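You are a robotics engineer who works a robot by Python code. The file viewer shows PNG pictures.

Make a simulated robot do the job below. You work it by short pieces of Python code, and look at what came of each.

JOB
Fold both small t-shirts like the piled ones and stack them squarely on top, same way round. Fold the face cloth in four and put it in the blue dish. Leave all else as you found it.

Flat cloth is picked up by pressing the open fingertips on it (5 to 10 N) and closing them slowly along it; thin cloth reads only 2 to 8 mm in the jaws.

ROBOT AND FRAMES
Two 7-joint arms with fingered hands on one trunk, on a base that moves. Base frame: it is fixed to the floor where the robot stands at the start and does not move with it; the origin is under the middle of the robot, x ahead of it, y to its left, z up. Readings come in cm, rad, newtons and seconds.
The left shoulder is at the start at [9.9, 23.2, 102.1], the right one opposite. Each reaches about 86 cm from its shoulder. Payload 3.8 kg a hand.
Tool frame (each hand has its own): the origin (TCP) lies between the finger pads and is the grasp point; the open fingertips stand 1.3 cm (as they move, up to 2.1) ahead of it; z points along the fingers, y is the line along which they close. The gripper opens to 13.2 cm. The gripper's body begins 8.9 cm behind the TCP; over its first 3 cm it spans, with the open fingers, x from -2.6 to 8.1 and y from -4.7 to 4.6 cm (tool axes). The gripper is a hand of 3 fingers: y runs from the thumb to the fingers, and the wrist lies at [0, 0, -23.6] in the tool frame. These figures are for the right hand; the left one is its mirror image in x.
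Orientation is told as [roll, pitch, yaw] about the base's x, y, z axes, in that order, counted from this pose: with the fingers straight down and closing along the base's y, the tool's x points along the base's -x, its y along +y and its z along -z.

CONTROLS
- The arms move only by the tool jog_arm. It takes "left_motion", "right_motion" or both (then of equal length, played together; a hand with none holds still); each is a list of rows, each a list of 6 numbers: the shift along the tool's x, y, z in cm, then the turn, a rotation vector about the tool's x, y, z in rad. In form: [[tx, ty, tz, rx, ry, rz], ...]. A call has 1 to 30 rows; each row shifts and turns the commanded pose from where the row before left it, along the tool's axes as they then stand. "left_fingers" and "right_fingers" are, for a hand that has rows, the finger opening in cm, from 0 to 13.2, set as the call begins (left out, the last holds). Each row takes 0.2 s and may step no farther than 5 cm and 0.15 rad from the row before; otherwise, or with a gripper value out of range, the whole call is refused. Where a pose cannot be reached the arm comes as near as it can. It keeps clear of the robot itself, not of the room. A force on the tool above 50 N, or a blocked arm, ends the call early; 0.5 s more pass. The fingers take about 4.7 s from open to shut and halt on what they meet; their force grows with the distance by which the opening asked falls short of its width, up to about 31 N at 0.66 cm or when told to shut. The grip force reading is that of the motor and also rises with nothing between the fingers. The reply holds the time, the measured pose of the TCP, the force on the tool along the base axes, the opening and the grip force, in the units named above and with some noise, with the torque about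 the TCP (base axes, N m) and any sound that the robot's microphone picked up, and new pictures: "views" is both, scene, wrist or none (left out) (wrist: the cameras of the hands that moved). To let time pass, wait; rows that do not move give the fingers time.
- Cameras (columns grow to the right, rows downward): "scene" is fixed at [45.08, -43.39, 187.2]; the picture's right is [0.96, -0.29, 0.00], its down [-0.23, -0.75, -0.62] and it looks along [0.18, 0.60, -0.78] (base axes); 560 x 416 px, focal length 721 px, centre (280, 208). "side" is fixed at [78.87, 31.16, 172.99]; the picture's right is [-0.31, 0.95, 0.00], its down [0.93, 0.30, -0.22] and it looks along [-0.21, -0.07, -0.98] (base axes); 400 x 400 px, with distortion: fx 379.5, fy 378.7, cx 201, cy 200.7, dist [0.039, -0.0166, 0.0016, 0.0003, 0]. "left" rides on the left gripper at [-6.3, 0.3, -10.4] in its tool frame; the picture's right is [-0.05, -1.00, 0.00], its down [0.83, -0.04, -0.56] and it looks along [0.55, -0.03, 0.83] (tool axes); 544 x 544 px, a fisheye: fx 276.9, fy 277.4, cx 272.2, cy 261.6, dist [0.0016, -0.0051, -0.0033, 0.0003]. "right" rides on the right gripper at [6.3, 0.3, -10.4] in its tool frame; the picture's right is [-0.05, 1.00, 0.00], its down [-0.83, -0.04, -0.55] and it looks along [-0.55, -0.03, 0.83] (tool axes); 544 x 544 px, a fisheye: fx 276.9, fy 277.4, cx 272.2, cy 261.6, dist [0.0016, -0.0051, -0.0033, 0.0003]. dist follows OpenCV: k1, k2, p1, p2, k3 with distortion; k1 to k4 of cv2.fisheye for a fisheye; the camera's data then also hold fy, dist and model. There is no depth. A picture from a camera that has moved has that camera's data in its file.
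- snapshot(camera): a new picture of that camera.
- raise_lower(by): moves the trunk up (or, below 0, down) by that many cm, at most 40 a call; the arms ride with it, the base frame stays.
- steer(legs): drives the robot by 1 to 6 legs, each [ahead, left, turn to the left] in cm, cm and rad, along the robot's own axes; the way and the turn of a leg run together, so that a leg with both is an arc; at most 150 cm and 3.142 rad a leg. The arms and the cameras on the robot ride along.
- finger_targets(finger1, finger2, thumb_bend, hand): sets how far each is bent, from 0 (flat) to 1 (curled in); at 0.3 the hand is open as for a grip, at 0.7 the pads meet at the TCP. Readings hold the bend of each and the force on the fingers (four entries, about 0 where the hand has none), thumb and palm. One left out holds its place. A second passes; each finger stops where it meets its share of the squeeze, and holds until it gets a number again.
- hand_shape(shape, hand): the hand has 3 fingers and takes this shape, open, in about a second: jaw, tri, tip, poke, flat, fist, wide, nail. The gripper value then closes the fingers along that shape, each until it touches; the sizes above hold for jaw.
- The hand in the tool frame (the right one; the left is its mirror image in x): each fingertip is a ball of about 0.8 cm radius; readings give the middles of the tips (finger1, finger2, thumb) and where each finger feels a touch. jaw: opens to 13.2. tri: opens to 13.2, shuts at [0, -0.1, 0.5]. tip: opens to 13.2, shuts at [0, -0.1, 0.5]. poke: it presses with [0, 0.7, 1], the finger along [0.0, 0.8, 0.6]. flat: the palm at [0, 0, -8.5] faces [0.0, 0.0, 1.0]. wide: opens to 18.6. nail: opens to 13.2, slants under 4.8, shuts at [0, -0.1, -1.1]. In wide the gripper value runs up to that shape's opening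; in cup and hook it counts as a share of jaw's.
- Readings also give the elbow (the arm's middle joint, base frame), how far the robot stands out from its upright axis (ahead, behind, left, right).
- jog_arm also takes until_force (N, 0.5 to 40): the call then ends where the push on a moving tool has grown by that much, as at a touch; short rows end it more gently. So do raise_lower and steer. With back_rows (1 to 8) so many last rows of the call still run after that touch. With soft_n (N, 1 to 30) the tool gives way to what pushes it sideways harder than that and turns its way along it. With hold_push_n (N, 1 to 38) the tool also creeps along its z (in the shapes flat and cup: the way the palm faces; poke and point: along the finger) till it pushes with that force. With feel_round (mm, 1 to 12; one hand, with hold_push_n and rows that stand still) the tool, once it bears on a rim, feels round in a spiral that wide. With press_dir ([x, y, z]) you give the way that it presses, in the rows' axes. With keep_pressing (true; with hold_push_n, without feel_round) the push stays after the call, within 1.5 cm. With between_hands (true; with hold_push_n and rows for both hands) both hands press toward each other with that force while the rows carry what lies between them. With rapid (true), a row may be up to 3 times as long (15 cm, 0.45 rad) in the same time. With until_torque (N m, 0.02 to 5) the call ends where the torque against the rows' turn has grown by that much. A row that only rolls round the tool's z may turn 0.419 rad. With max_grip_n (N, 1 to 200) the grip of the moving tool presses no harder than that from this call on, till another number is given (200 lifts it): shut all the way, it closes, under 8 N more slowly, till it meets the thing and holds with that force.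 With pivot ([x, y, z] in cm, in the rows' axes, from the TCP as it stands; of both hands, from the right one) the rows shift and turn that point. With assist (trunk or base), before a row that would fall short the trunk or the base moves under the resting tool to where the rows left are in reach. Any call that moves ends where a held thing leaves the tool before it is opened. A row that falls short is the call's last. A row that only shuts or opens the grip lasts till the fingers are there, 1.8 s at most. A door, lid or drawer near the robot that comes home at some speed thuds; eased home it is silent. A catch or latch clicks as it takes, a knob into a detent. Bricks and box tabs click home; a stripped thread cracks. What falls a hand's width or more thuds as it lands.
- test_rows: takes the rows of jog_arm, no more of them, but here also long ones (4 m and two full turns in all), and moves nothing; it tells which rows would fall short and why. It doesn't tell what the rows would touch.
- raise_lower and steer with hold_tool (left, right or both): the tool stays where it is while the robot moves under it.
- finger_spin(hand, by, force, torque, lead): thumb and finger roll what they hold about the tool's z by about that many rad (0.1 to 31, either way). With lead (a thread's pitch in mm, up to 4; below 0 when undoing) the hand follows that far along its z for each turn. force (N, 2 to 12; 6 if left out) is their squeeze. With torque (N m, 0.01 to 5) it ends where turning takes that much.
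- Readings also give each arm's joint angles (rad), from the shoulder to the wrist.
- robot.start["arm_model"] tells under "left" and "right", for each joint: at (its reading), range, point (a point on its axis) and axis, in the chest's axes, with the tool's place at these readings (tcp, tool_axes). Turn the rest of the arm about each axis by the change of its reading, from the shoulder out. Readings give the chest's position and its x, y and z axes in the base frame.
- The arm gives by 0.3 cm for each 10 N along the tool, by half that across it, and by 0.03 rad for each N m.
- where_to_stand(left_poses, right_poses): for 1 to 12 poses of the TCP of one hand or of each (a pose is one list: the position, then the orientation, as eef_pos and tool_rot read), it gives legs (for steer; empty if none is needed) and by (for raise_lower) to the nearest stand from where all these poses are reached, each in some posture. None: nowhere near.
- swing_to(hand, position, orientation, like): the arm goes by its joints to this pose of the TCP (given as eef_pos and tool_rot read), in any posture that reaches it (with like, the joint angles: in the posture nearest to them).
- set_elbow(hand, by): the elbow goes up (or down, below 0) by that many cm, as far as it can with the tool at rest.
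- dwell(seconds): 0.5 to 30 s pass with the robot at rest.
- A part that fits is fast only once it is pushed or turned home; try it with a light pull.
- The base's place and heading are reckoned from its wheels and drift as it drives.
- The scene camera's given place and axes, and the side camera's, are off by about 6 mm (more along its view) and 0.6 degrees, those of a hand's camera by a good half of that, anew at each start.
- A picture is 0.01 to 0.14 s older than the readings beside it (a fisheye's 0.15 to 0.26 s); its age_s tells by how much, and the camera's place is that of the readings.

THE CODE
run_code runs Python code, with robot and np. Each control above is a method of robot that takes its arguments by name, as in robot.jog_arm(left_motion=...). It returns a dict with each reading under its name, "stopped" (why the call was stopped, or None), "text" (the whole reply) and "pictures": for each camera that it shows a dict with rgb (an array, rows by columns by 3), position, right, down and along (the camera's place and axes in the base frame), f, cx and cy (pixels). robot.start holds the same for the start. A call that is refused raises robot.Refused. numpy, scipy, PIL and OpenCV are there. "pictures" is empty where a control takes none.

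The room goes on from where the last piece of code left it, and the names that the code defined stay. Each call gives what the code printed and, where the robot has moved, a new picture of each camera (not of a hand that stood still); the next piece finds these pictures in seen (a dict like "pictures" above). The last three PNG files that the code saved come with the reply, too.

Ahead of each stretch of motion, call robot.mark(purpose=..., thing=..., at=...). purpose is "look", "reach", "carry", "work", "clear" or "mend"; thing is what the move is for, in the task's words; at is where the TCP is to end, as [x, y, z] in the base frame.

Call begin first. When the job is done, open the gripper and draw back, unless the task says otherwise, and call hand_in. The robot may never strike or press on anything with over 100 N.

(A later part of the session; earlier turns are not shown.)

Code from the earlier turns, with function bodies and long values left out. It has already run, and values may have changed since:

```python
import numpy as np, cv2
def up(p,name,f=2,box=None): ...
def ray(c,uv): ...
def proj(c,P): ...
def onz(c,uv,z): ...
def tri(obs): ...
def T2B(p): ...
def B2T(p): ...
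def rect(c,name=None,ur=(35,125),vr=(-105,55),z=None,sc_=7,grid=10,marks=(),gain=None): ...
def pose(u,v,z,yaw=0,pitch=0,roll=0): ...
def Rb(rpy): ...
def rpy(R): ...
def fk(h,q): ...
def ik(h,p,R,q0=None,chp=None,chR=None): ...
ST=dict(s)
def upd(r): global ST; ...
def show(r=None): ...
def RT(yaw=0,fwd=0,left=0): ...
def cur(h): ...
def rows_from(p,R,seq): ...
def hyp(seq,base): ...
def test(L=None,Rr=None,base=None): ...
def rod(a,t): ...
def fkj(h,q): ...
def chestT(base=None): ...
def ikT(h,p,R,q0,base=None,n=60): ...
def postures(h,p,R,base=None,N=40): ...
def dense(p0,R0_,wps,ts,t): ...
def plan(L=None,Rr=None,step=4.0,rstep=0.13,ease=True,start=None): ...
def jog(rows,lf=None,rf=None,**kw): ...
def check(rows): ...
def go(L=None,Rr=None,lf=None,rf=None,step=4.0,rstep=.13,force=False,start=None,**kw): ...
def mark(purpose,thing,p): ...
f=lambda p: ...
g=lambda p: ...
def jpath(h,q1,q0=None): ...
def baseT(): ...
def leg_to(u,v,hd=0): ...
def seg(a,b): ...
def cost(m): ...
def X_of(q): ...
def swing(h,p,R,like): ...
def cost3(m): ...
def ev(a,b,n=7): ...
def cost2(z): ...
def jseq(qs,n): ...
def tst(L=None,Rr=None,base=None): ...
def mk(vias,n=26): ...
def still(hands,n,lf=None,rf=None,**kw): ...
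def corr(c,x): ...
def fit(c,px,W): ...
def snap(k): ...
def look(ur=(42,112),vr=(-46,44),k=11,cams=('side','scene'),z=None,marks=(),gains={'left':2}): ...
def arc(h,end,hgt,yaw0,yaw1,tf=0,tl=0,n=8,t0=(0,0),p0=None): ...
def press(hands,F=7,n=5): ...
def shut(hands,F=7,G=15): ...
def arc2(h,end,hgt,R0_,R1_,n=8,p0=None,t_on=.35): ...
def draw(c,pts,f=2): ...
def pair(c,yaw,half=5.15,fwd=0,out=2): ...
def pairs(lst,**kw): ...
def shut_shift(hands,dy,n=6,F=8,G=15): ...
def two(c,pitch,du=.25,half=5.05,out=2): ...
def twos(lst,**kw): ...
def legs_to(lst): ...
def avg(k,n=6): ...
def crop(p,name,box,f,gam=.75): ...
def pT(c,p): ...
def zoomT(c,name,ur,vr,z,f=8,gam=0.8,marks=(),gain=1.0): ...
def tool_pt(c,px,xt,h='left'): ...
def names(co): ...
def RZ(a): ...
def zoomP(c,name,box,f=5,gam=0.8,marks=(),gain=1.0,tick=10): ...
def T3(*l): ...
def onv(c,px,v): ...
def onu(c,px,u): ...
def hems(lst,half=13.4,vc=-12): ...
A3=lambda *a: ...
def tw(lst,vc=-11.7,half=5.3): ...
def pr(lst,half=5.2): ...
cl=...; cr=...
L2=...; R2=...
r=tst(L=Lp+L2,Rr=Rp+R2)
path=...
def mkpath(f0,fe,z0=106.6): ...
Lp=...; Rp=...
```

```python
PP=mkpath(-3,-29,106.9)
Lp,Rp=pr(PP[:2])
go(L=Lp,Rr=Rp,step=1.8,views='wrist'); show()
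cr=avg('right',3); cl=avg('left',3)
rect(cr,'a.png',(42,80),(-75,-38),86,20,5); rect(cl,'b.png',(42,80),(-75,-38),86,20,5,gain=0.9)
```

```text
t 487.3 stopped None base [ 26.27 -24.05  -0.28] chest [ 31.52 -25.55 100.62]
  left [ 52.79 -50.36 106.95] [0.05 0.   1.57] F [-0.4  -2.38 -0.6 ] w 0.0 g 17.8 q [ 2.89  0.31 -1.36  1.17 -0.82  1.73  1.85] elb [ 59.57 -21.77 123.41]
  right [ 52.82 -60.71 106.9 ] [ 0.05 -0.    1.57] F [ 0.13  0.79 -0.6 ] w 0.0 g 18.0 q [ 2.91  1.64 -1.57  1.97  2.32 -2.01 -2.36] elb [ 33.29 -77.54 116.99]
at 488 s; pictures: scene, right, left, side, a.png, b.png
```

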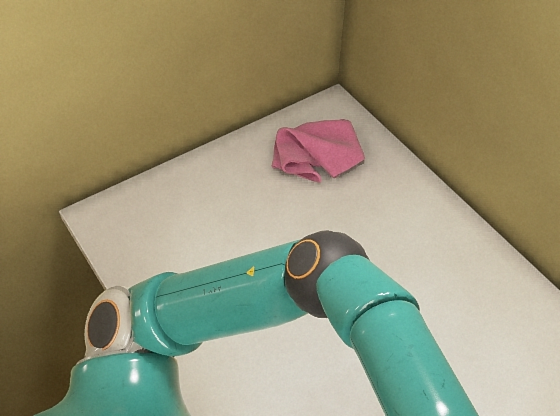

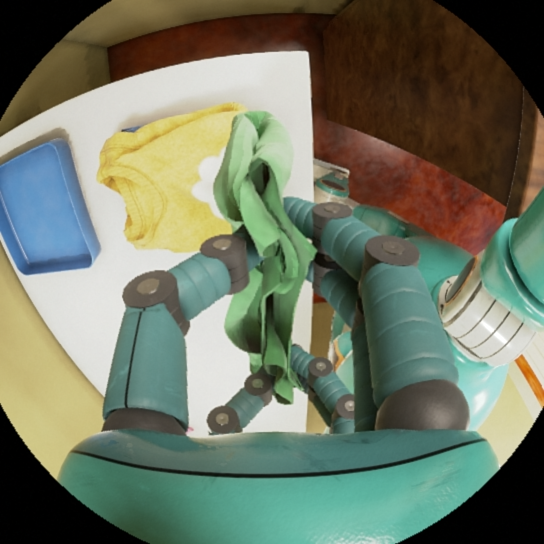

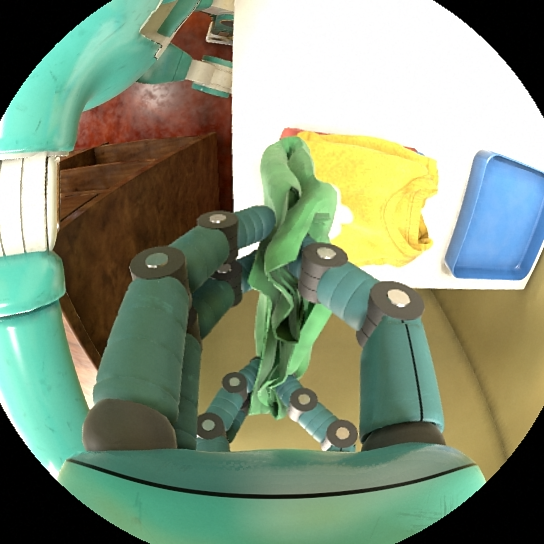

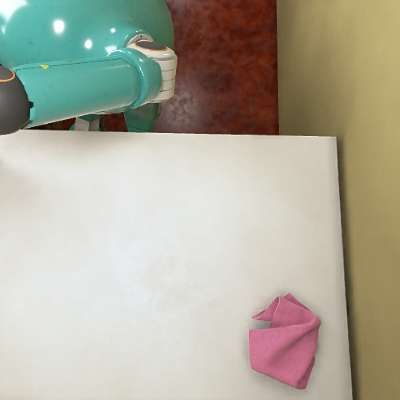

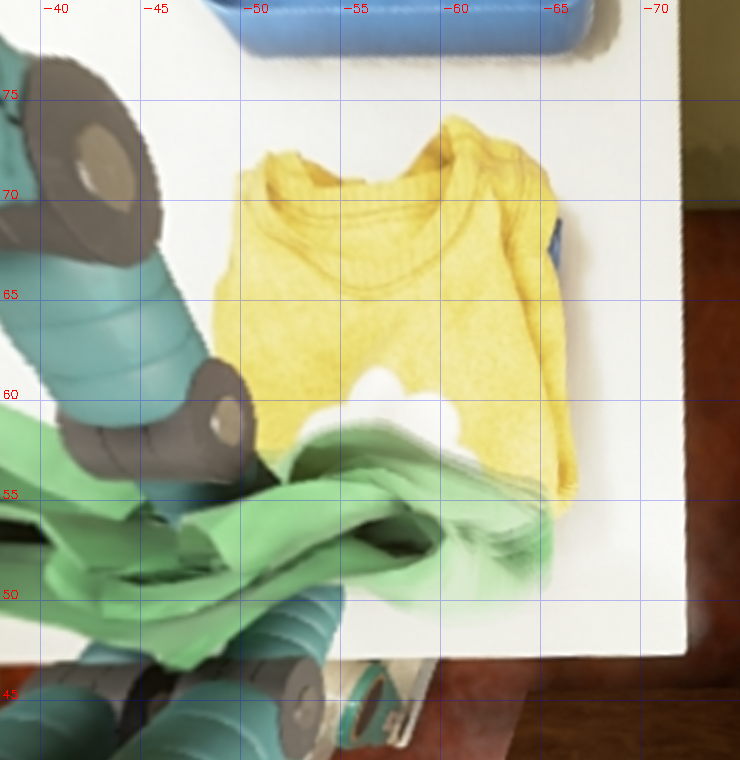

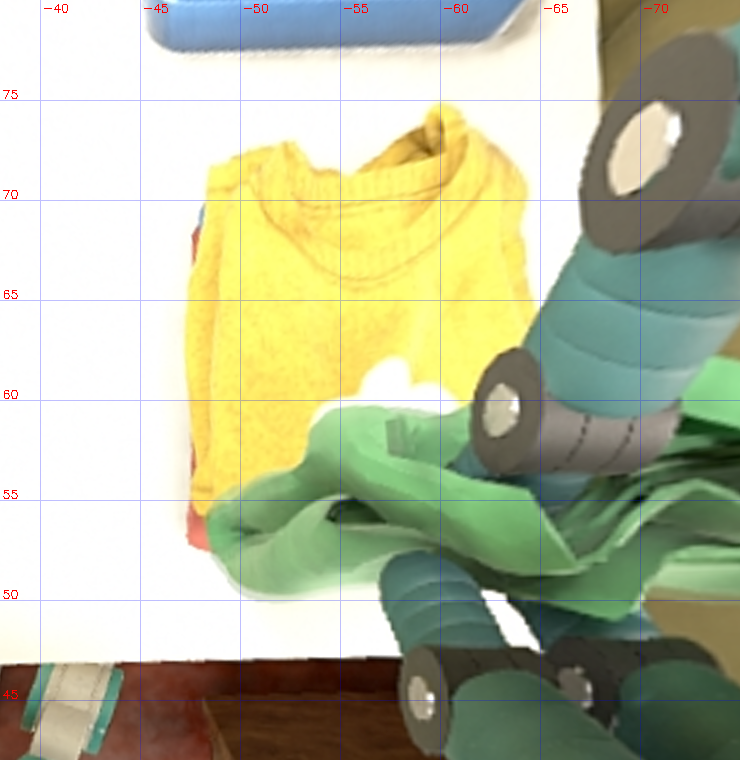

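```python
PP=[((52.6,-55.5,104.2),90,-6),((57.2,-55.8,102.3),90,-14),((63.5,-56.1,98.4),90,-21),((68.5,-56.4,93.2),90,-26),((71.1,-56.6,89.4),90,-29)]
Lp,Rp=pr(PP)
go(L=Lp,Rr=Rp,step=1.8,views='wrist'); show()
cr=avg('right',3); cl=avg('left',3)
rect(cr,'a.png',(42,80),(-75,-38),87.5,20,5); rect(cl,'b.png',(42,80),(-75,-38),87.5,20,5,gain=0.9)
```

```text
t 491.5 stopped None base [ 26.28 -24.04  -0.28] chest [ 31.53 -25.55 100.73]
  left [ 71.07 -51.29  89.29] [0.51 0.   1.57] F [-0.14 -1.52  0.7 ] w 0.0 g 18.1 q [ 2.38  0.07 -1.46  0.29 -0.89  1.92  1.11] elb [ 64.33 -27.81 106.3 ]
  right [ 71.14 -61.75  89.36] [0.5  0.   1.57] F [-0.42  0.34  0.1 ] w 0.0 g 18.1 q [ 2.37  1.   -1.75  1.17  2.13 -1.97 -2.79] elb [ 53.44 -68.8  111.3 ]
at 492 s; pictures: scene, right, left, side, a.png, b.png
```

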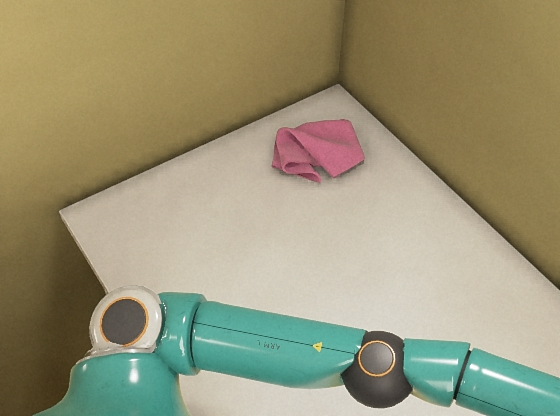

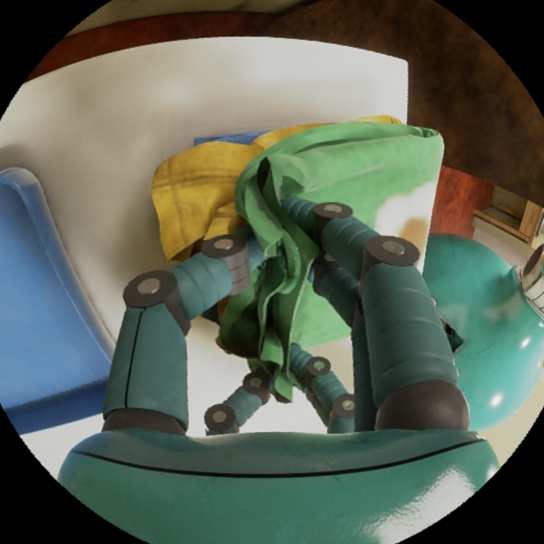

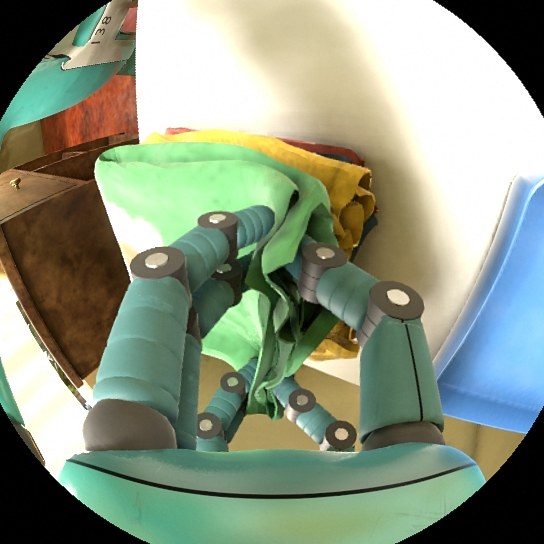

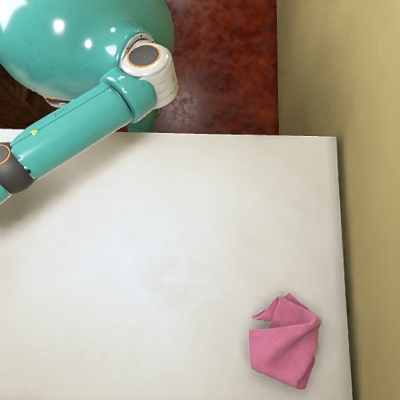

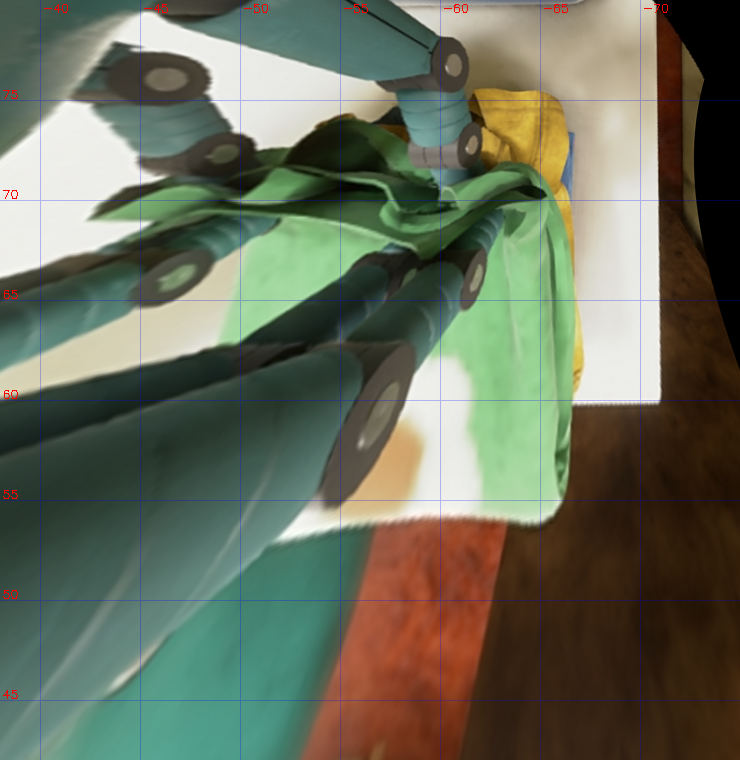

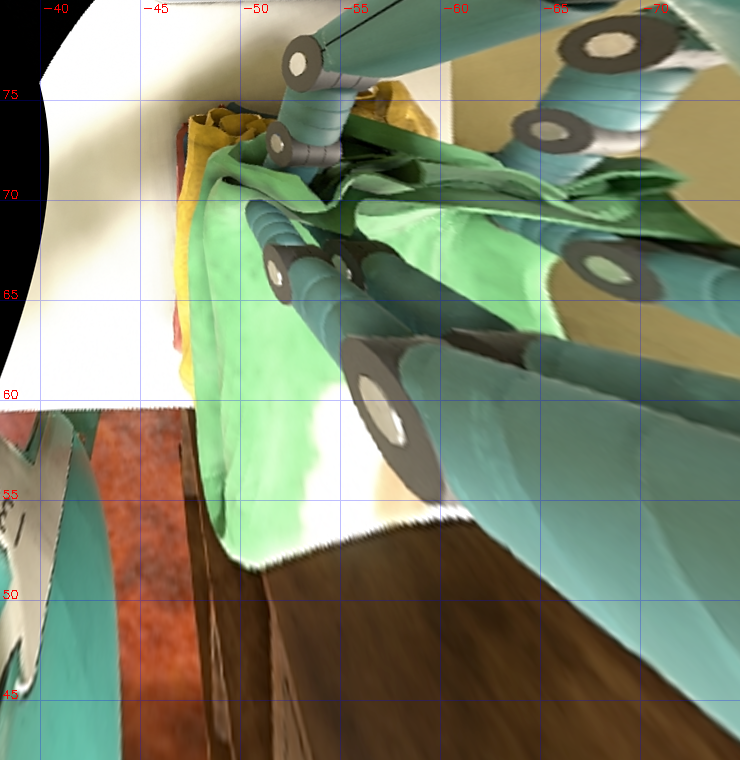

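```python
mark('clear','green t-shirt',(66,-53,103))
still(['left','right'],1,lf=4.2,rf=4.2)
Lp,Rp=pr([((74,-56.6,89.7),90,-20),((77.2,-56.6,90.1),90,-10),((78.8,-56.6,92),90,-2),((76,-55,99),90,0)])
r=tst(L=Lp,Rr=Rp); print(r)
go(L=Lp,Rr=Rp,step=1.8,views='wrist'); show()
cr=avg('right',3); cl=avg('left',3)
rect(cr,'a.png',(42,80),(-75,-38),87.5,20,5); rect(cl,'b.png',(42,80),(-75,-38),87.5,20,5,gain=0.9)
```

```text
['every row is in reach']
t 495.5 stopped None base [ 26.3  -24.05  -0.28] chest [ 31.55 -25.55 100.71]
  left [ 76.01 -49.79  98.94] [ 0.01 -0.01  1.57] F [-0.26 -1.91 -0.2 ] w 4.22 g 0.1 q [ 2.64  0.29 -1.57  0.71 -1.06  1.75  1.27] elb [ 65.03 -23.   115.9 ]
  right [ 76.06 -60.2   99.03] [0.01 0.01 1.57] F [-0.1   0.03 -0.3 ] w 4.29 g 0.0 q [ 2.56  1.15 -1.63  1.35  2.   -1.74 -2.68] elb [ 48.86 -70.62 116.5 ]
at 495 s; pictures: scene, right, left, side, a.png, b.png
```

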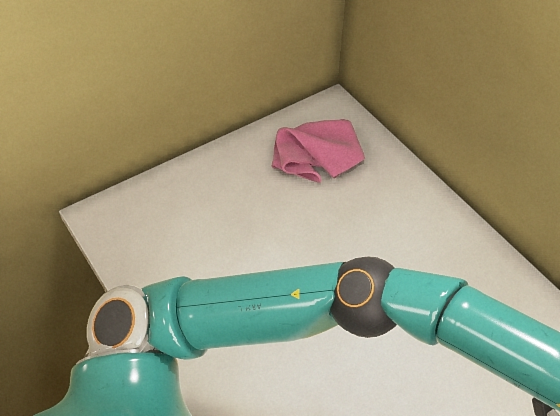

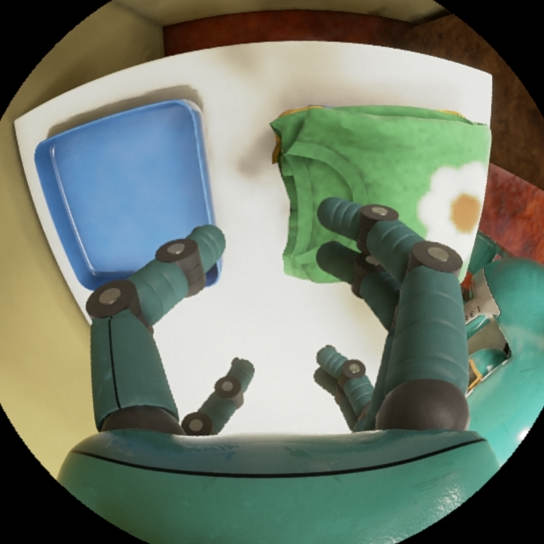

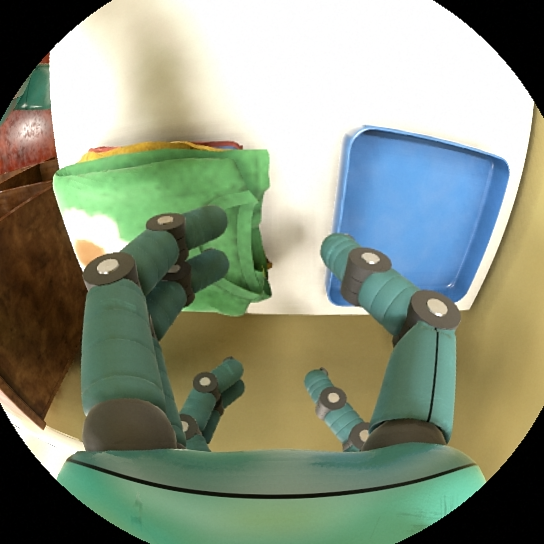

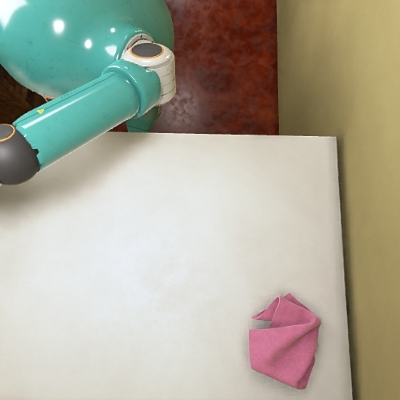

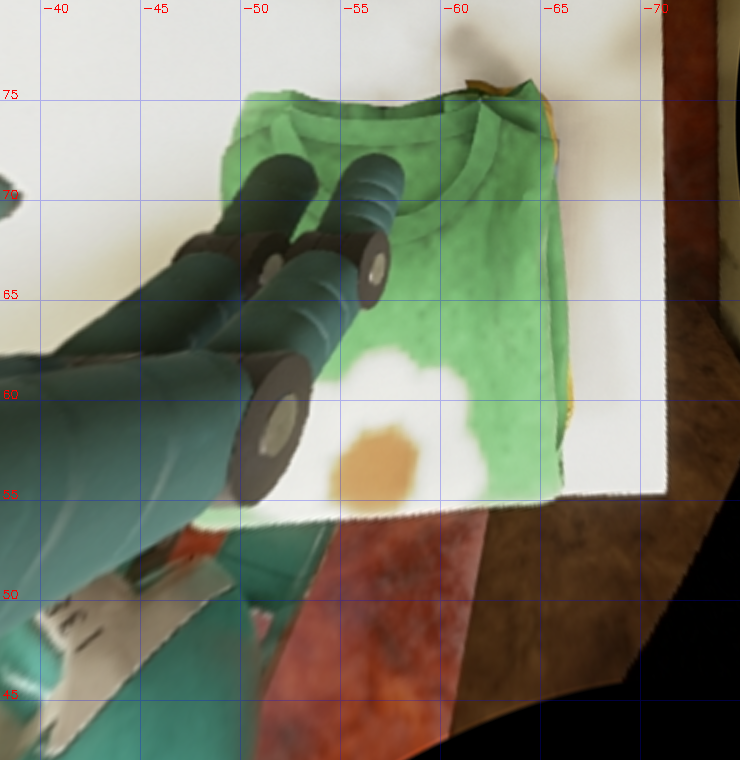

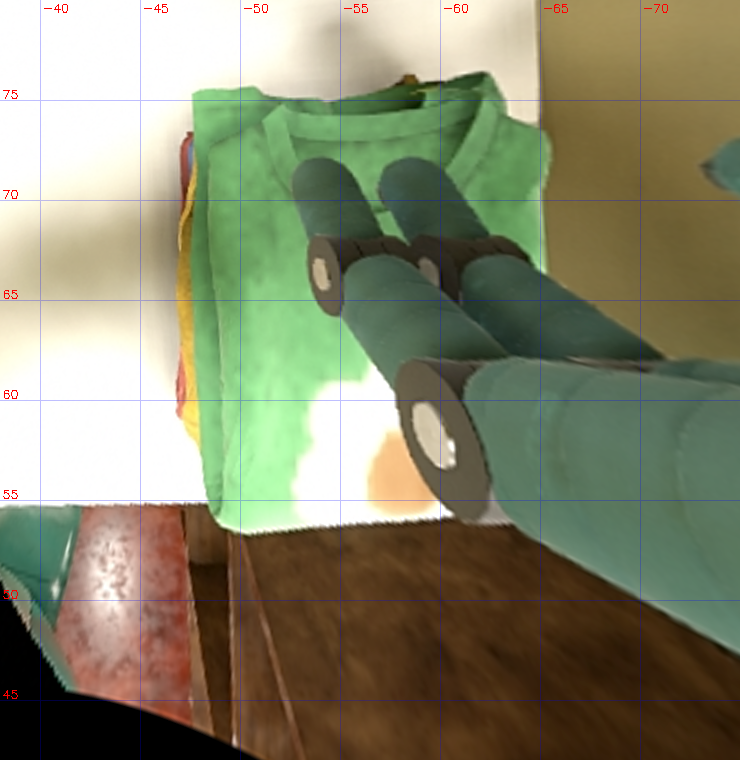

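```python
rect(cr,'a.png',(76,113),(-76,-38),83,20,5); rect(cl,'b.png',(76,113),(-76,-38),83,20,5,gain=0.9)
cs=avg('side',10); cc=avg('scene',10)
zoomP(cc,'c.png',(262,110,378,192),f=9,gam=0.9)
```

```text
at 495 s; pictures: a.png, b.png, c.png
```

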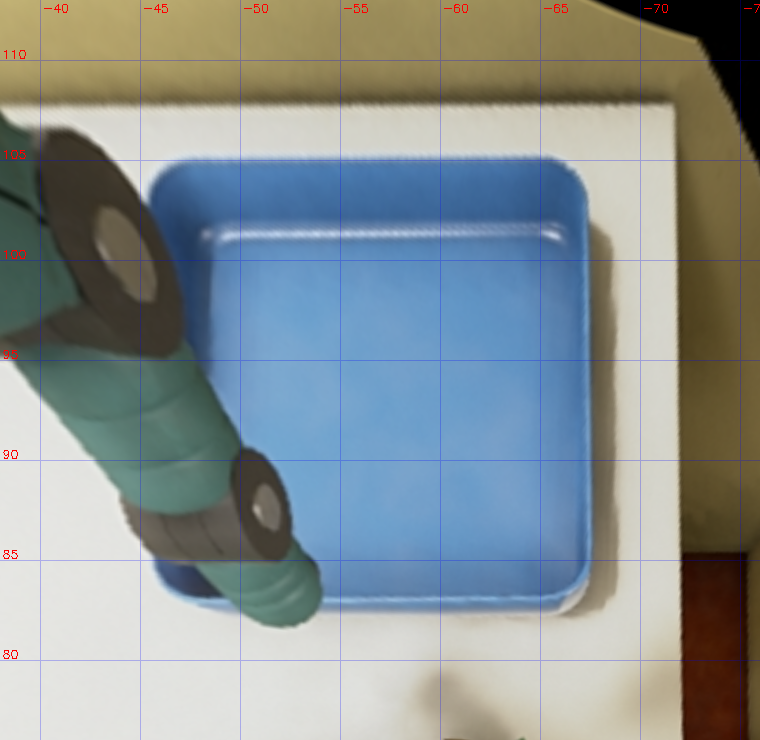

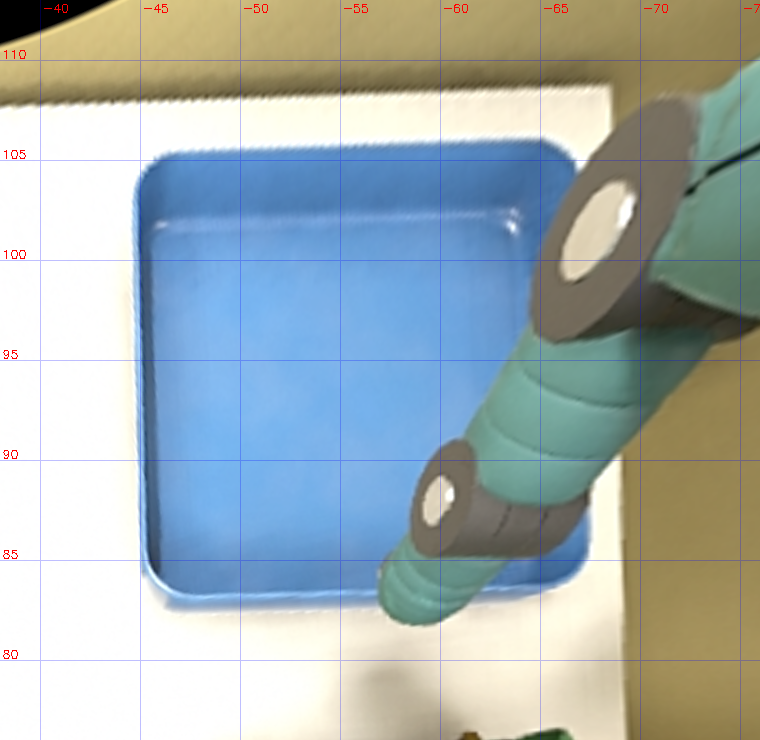

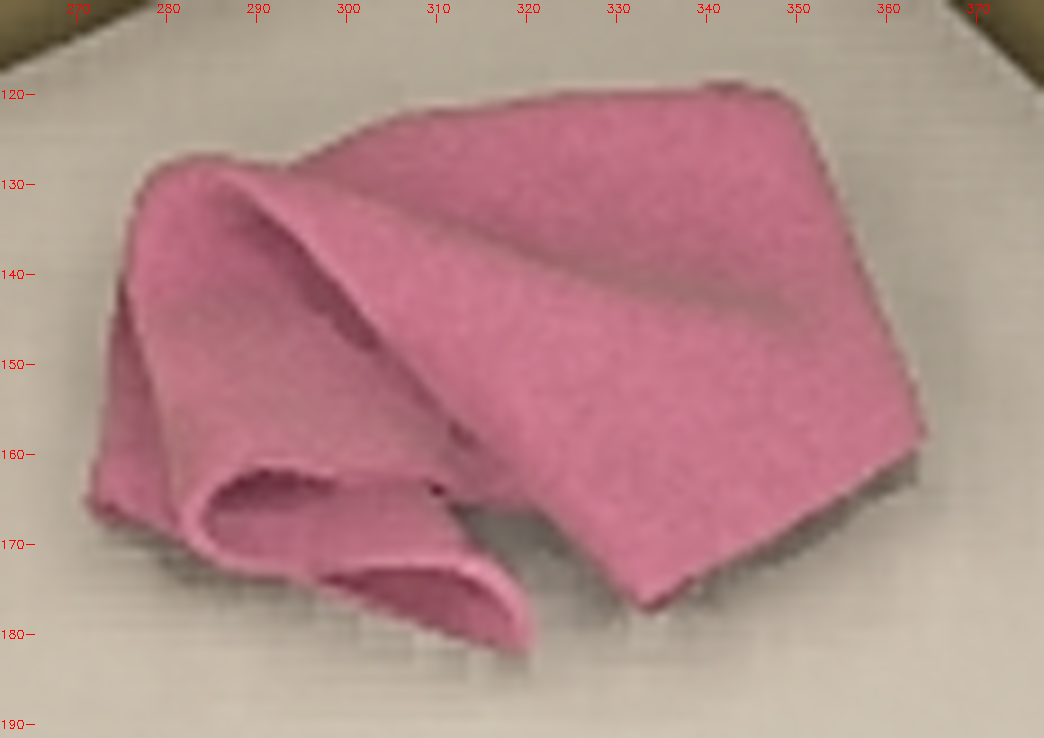

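```python
zoomP(cs,'a.png',(240,283,330,398),f=8,gam=0.9)
rect(cs,'b.png',(82,112),(14,41),80,30,5)
rect(cc,'c.png',(82,112),(14,41),80,30,5)
```

```text
at 495 s; pictures: a.png, b.png, c.png
```

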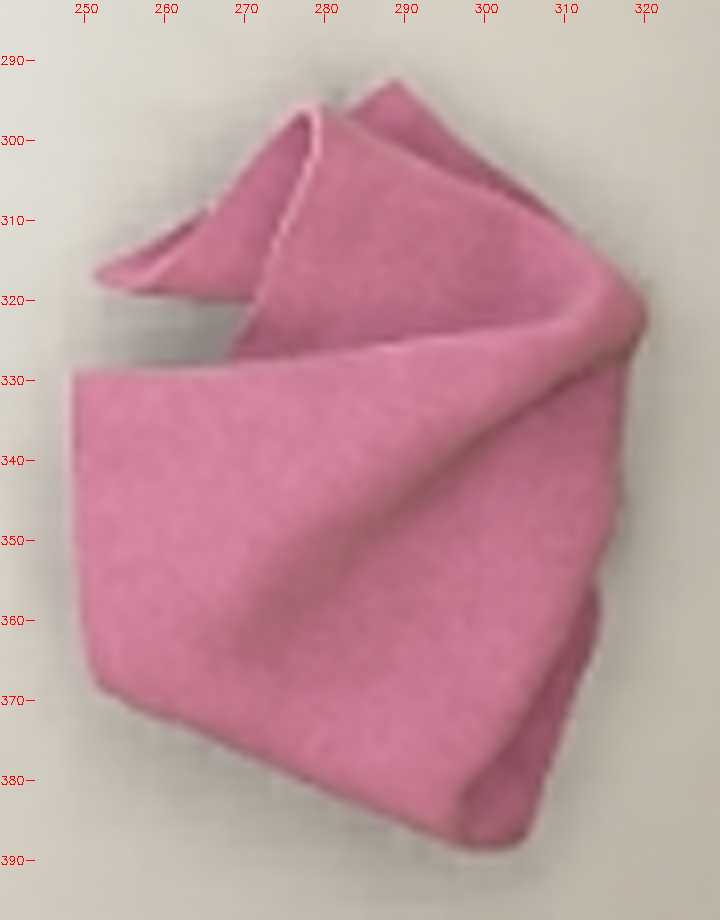

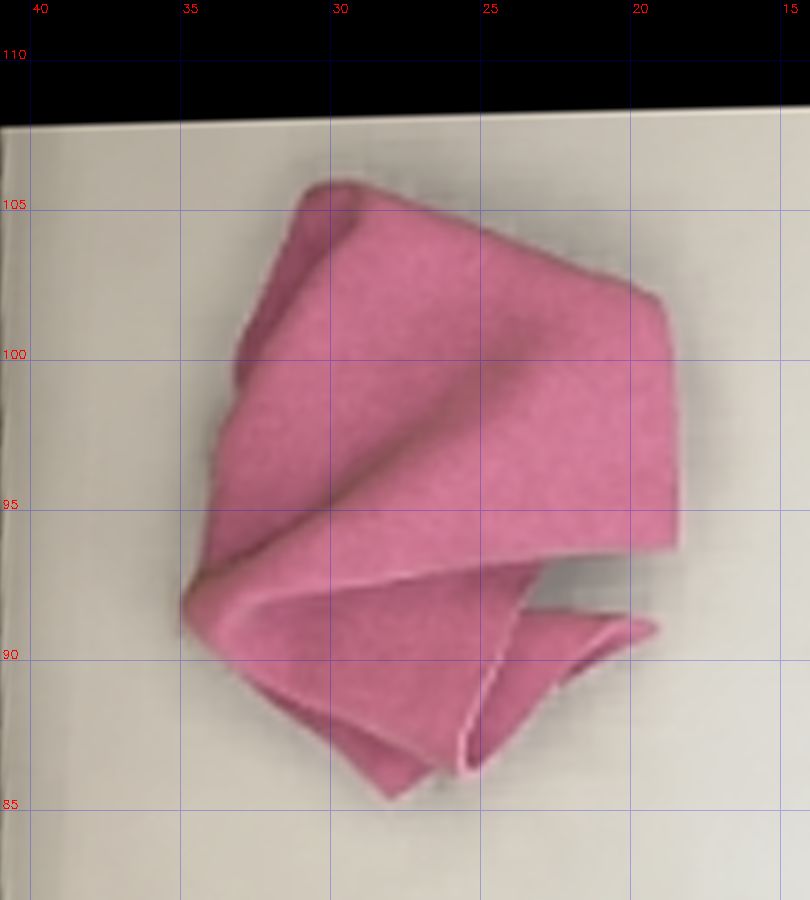

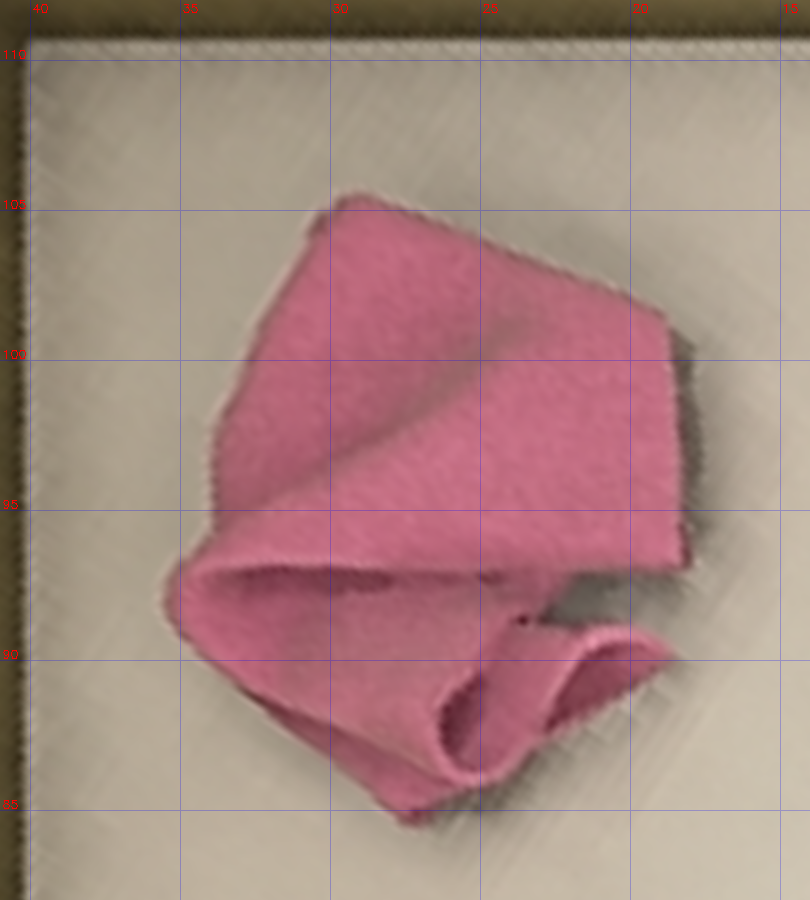

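```python
for nm,a,b in [('B',(249,329.5),(333.5,177)),('B2',(251.5,367),(364,158)),('loop1',(251.5,317),(320,181)),('loop2',(278,296),(283,168)),('A',(289,292.5),(271.5,166)),('apex',(320,322),(280,129))]:
    print(nm,T3((cs,a),(cc,b)))
mark('reach','face cloth',(95,20,82))
upd(robot.steer(legs=legs_to([(25,-13,0)]))); show()
Lp=[(A3(86,-6,97),RT(45,6,25)),(A3(94,8,90),RT(0,12,50))]
r=tst(L=Lp); print(r)
if all('every row' in x for x in r):
    go(L=Lp,lf=4.5,views='wrist'); show()
    cl=avg('left',4); zoomP(cl,'a.png',(170,70,400,330),f=4,gam=1.5,tick=20)
```

```text
B (array([93.8, 18.7, 79.1]), [[0.3, -0.4], [0.6, 0.1]])
B2 (array([101.8,  19.1,  79.6]), [[0.3, -0.4], [0.5, 0.0]])
loop1 (array([91. , 19.4, 79. ]), [[0.4, -0.5], [0.8, 0.1]])
loop2 (array([86.1, 25.4, 80.2]), [[0.3, -0.4], [0.6, 0.1]])
A (array([85.3, 28.4, 78.6]), [[0.3, -0.3], [0.5, 0.1]])
apex (array([91.7, 34.9, 80.3]), [[0.3, -0.3], [0.5, 0.1]])
t 497.2 stopped None base [ 24.93 -13.21   0.  ] chest [ 30.39 -13.21 100.71]
  left [ 79.85 -24.25  98.95] [ 0.01 -0.01  1.85] F [ 0.5  -1.82 -0.3 ] w 4.22 g 0.0 q [ 2.63  0.29 -1.57  0.71 -1.06  1.75  1.27] elb [ 61.91  -1.38 115.89]
  right [ 82.73 -34.25  98.99] [0.01 0.01 1.85] F [ 0.02  0.41 -0.5 ] w 4.29 g 0.1 q [ 2.56  1.15 -1.63  1.35  2.   -1.74 -2.68] elb [ 59.53 -51.74 116.5 ]
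['every row is in reach']
t 501.7 stopped None base [ 24.94 -13.11   0.  ] chest [ 30.4  -13.11 100.71]
  left [93.93  8.08 89.96] [ 0.89 -0.18 -0.08] F [ 1.67 -1.75  0.2 ] w 4.43 g 0.0 q [ 2.45  0.52 -2.05  0.91 -1.65  1.75 -0.83] elb [ 65.99   7.31 110.69]
  right [ 82.73 -34.1   98.98] [0.01 0.01 1.85] F [0.06 0.19 0.  ] w 4.29 g 0.1 q [ 2.56  1.15 -1.63  1.35  2.   -1.74 -2.68] elb [ 59.55 -51.62 116.49]
at 502 s; pictures: scene, right, left, side, a.png
```

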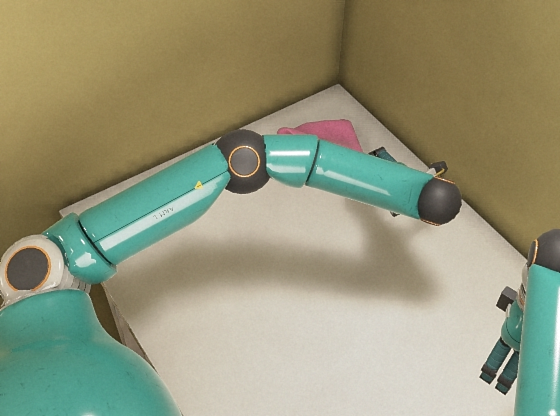

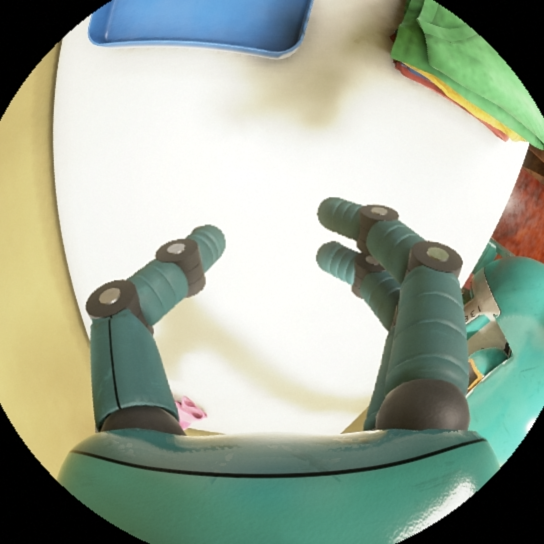

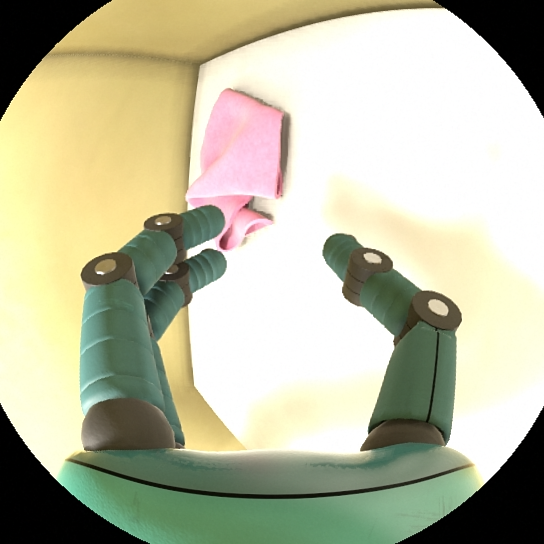

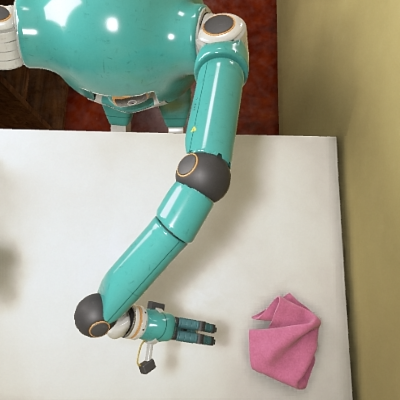

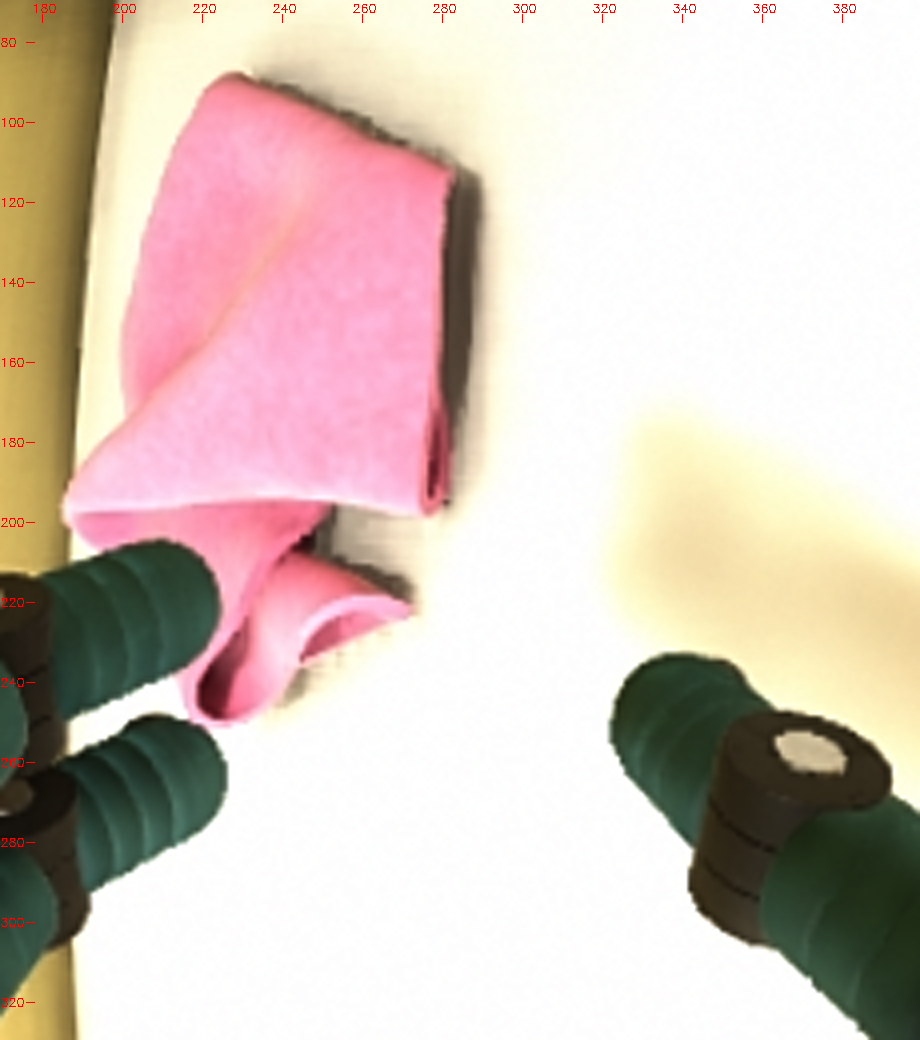

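```python
cs=avg('side',6)
print(T3((cl,(276,198)),(cs,(249,329.5))),T3((cl,(283,113)),(cs,(251.5,367))))
for px in [(276,185),(278,165),(280,145),(281,130),(281,172),(282,185)]:
    print(px,onv(cl,px,18.9).round(1),onv(cl,px,19.4).round(1))
zoomP(cl,'a.png',(245,100,305,230),f=8,gam=1.2)
Rg=RT(0,14,55); print(Rg@A3(0,-3.1,0.4),Rg@A3(1.2,3.05,0.52),Rg@A3(-1.2,3.05,0.52))
```

```text
(array([93.8, 18.4, 80.5]), [[-0.0, -0.2], [-0.0, -0.1]]) (array([101.6,  18.9,  80.7]), [[-0.0, 0.1], [-0.0, 0.1]])
(276, 185) [94.9 18.9 80.3] [94.8 19.4 79.9]
(278, 165) [96.8 18.9 80.4] [96.8 19.4 80. ]
(280, 145) [98.7 18.9 80.5] [98.7 19.4 80.1]
(281, 130) [100.1  18.9  80.7] [100.1  19.4  80.2]
(281, 172) [96.2 18.9 79.9] [96.1 19.4 79.5]
(282, 185) [94.9 18.9 79.6] [94.8 19.4 79.1]
[ 0.42 -1.46 -2.73] [-1.39  2.31  1.94] [0.94 2.05 2.43]
at 502 s; pictures: a.png
```

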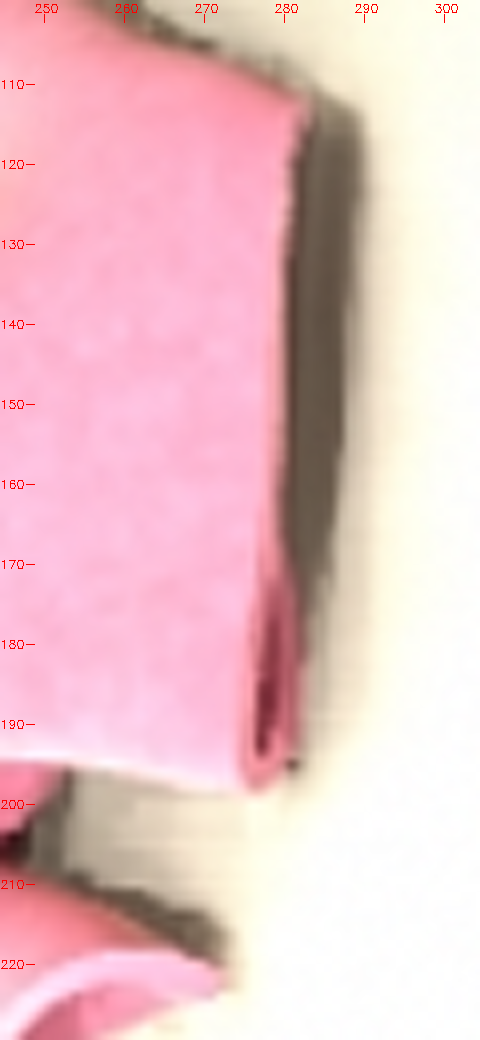

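```python
Lp=[(A3(98.3,15.5,83.3),Rg),(A3(98.4,18.2,82.1),Rg),(A3(98.4,21.4,82.05),Rg)]
r=tst(L=Lp); print(r)
if all('every row' in x for x in r):
    go(L=Lp,step=2.0,views='wrist'); show()
    cl=avg('left',2); zoomP(cl,'a.png',(170,90,430,350),f=3,gam=1.5,tick=20)
```

```text
['every row is in reach']
t 504.0 stopped None base [ 24.93 -13.14   0.  ] chest [ 30.39 -13.13 100.71]
  left [98.49 21.32 82.12] [ 0.98 -0.21 -0.11] F [ 1.75 -2.51  2.6 ] w 4.38 g 0.0 q [ 2.25  0.62 -2.16  0.8  -1.81  1.5  -0.88] elb [ 67.16  12.26 104.79]
  right [ 82.71 -34.12  98.98] [0.01 0.01 1.85] F [-0.16  0.15 -0.1 ] w 4.29 g 0.1 q [ 2.56  1.15 -1.63  1.35  2.   -1.74 -2.68] elb [ 59.53 -51.73 116.5 ]
at 504 s; pictures: scene, left, side, a.png
```

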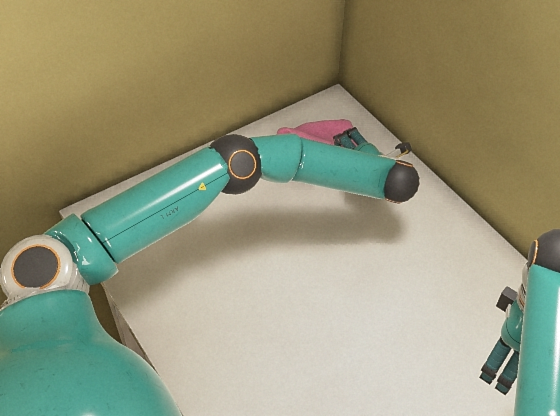

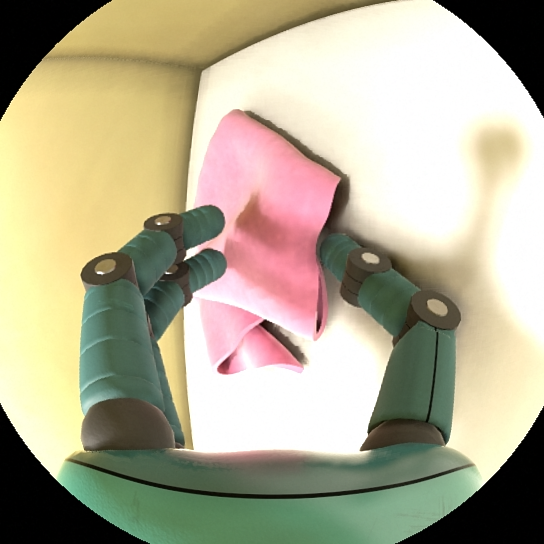

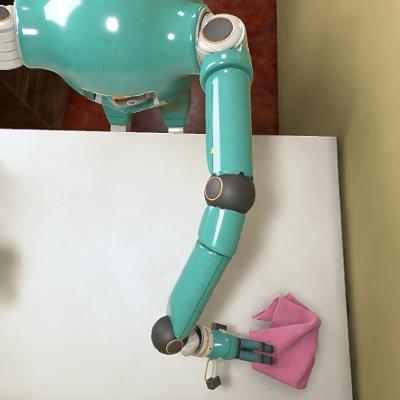

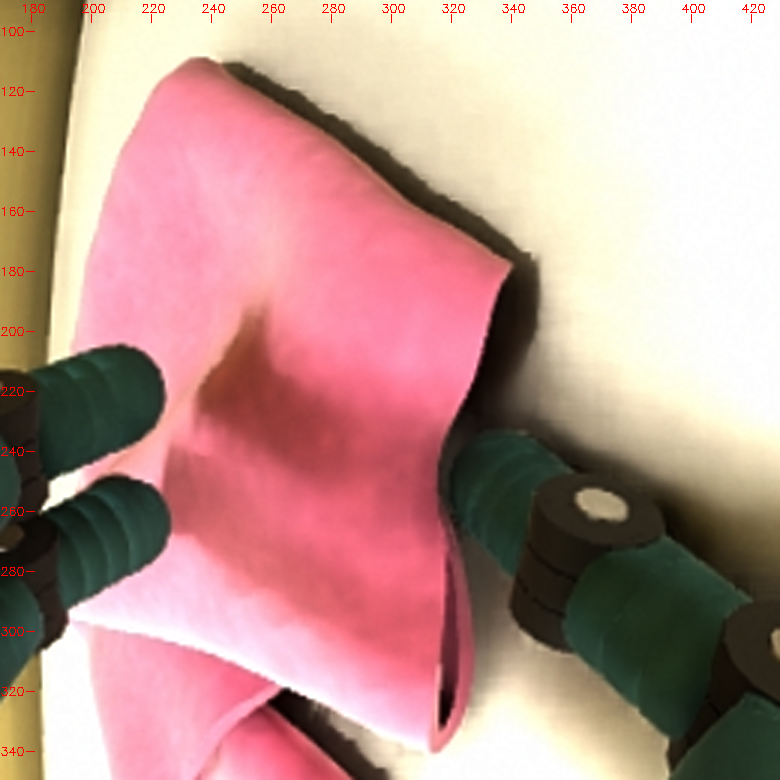

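```python
p,R=cur('left')
tgt=p+R@A3(0,-1.75,0.3)+A3(0,0.3,0.25)
print(tgt)
go(L=[(tgt,Rg)],step=np.linalg.norm(tgt-p)/7.9,lf=0,max_grip_n=16); show()
if ST['left_grasp_force']<12: still(['left'],1,lf=0); show()
print(ST['left_fingertips'])
cl=avg('left',2); zoomP(cl,'a.png',(170,90,430,350),f=3,gam=1.5,tick=20)
```

```text
[98.74 20.86 80.79]
t 506.1 stopped None base [ 24.94 -13.12   0.  ] chest [ 30.4  -13.12 100.71]
  left [98.74 20.91 80.76] [ 0.98 -0.21 -0.11] F [ 2.23 -1.61  1.1 ] w 0.0 g 12.3 q [ 2.22  0.59 -2.15  0.75 -1.81  1.5  -0.89] elb [ 67.37  11.49 103.52]
  right [ 82.71 -34.1   98.99] [0.01 0.01 1.85] F [-0.13  0.25 -0.1 ] w 4.29 g 0.1 q [ 2.56  1.15 -1.63  1.35  2.   -1.74 -2.68] elb [ 59.56 -51.64 116.49]
[[-1.19, 0.68, 0.67], [1.23, 0.75, 0.66], [-0.02, -1.13, 0.51]]
at 506 s; pictures: scene, left, side, a.png
```

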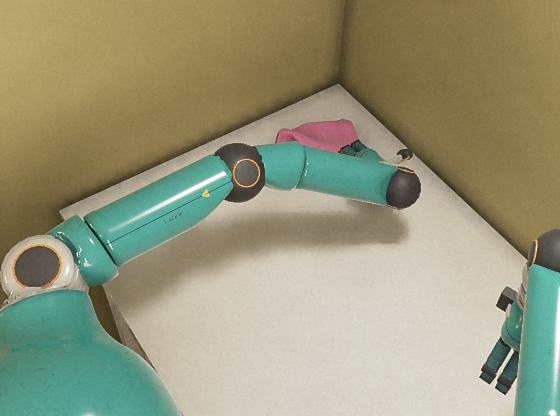

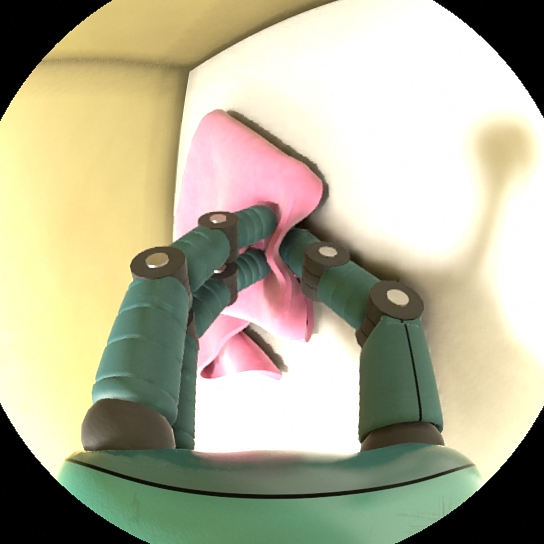

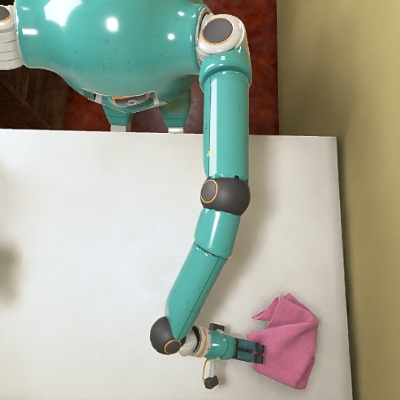

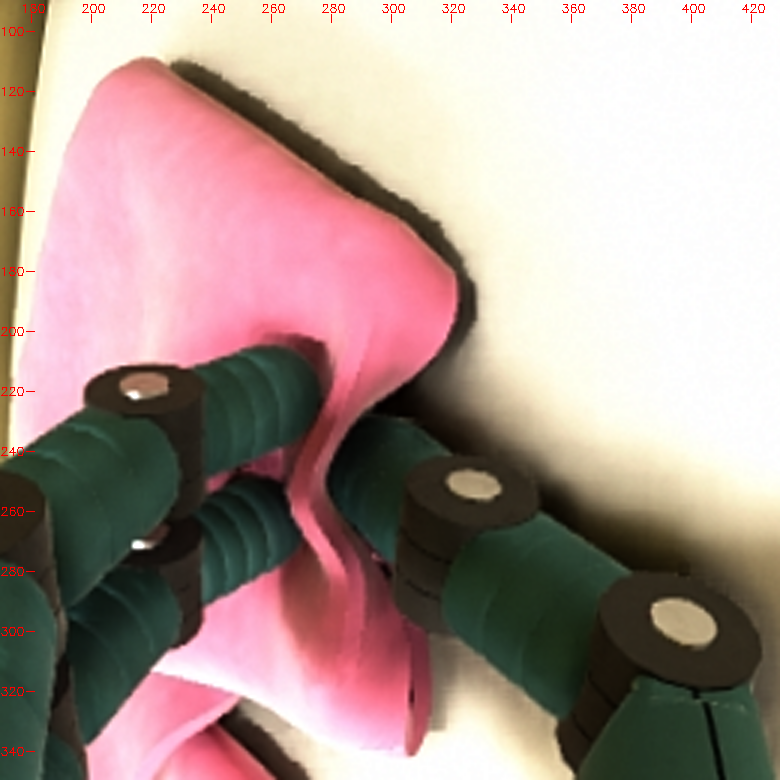

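```python
mark('work','face cloth',(74,-2,118))
Lp=[(A3(97.5,19.5,90),RZ(-8)@Rg),(A3(89,11,108),RZ(-45)@Rg),(A3(76,-1,119),RT(-90,50,0))]
r=tst(L=Lp); print(r)
if all('every row' in x for x in r):
    go(L=Lp,views='both'); show()
    cs=snap('side'); cc=snap('scene'); cl=snap('left')
```

```text
['every row is in reach']
t 509.5 stopped None base [ 24.94 -13.11   0.  ] chest [ 30.4  -13.11 100.72]
  left [ 76.01  -0.99 119.11] [ 0.87  0.   -1.57] F [-0.04 -0.82 -1.4 ] w 0.0 g 16.4 q [ 2.81  1.2  -1.23  1.9  -1.61  1.75 -1.87] elb [ 54.44  26.23 122.3 ]
  right [ 82.73 -34.09  98.98] [0.01 0.01 1.85] F [ 0.06  0.19 -0.3 ] w 4.29 g 0.1 q [ 2.56  1.15 -1.63  1.35  2.   -1.74 -2.68] elb [ 59.56 -51.64 116.49]
at 510 s; pictures: scene, left, side
```

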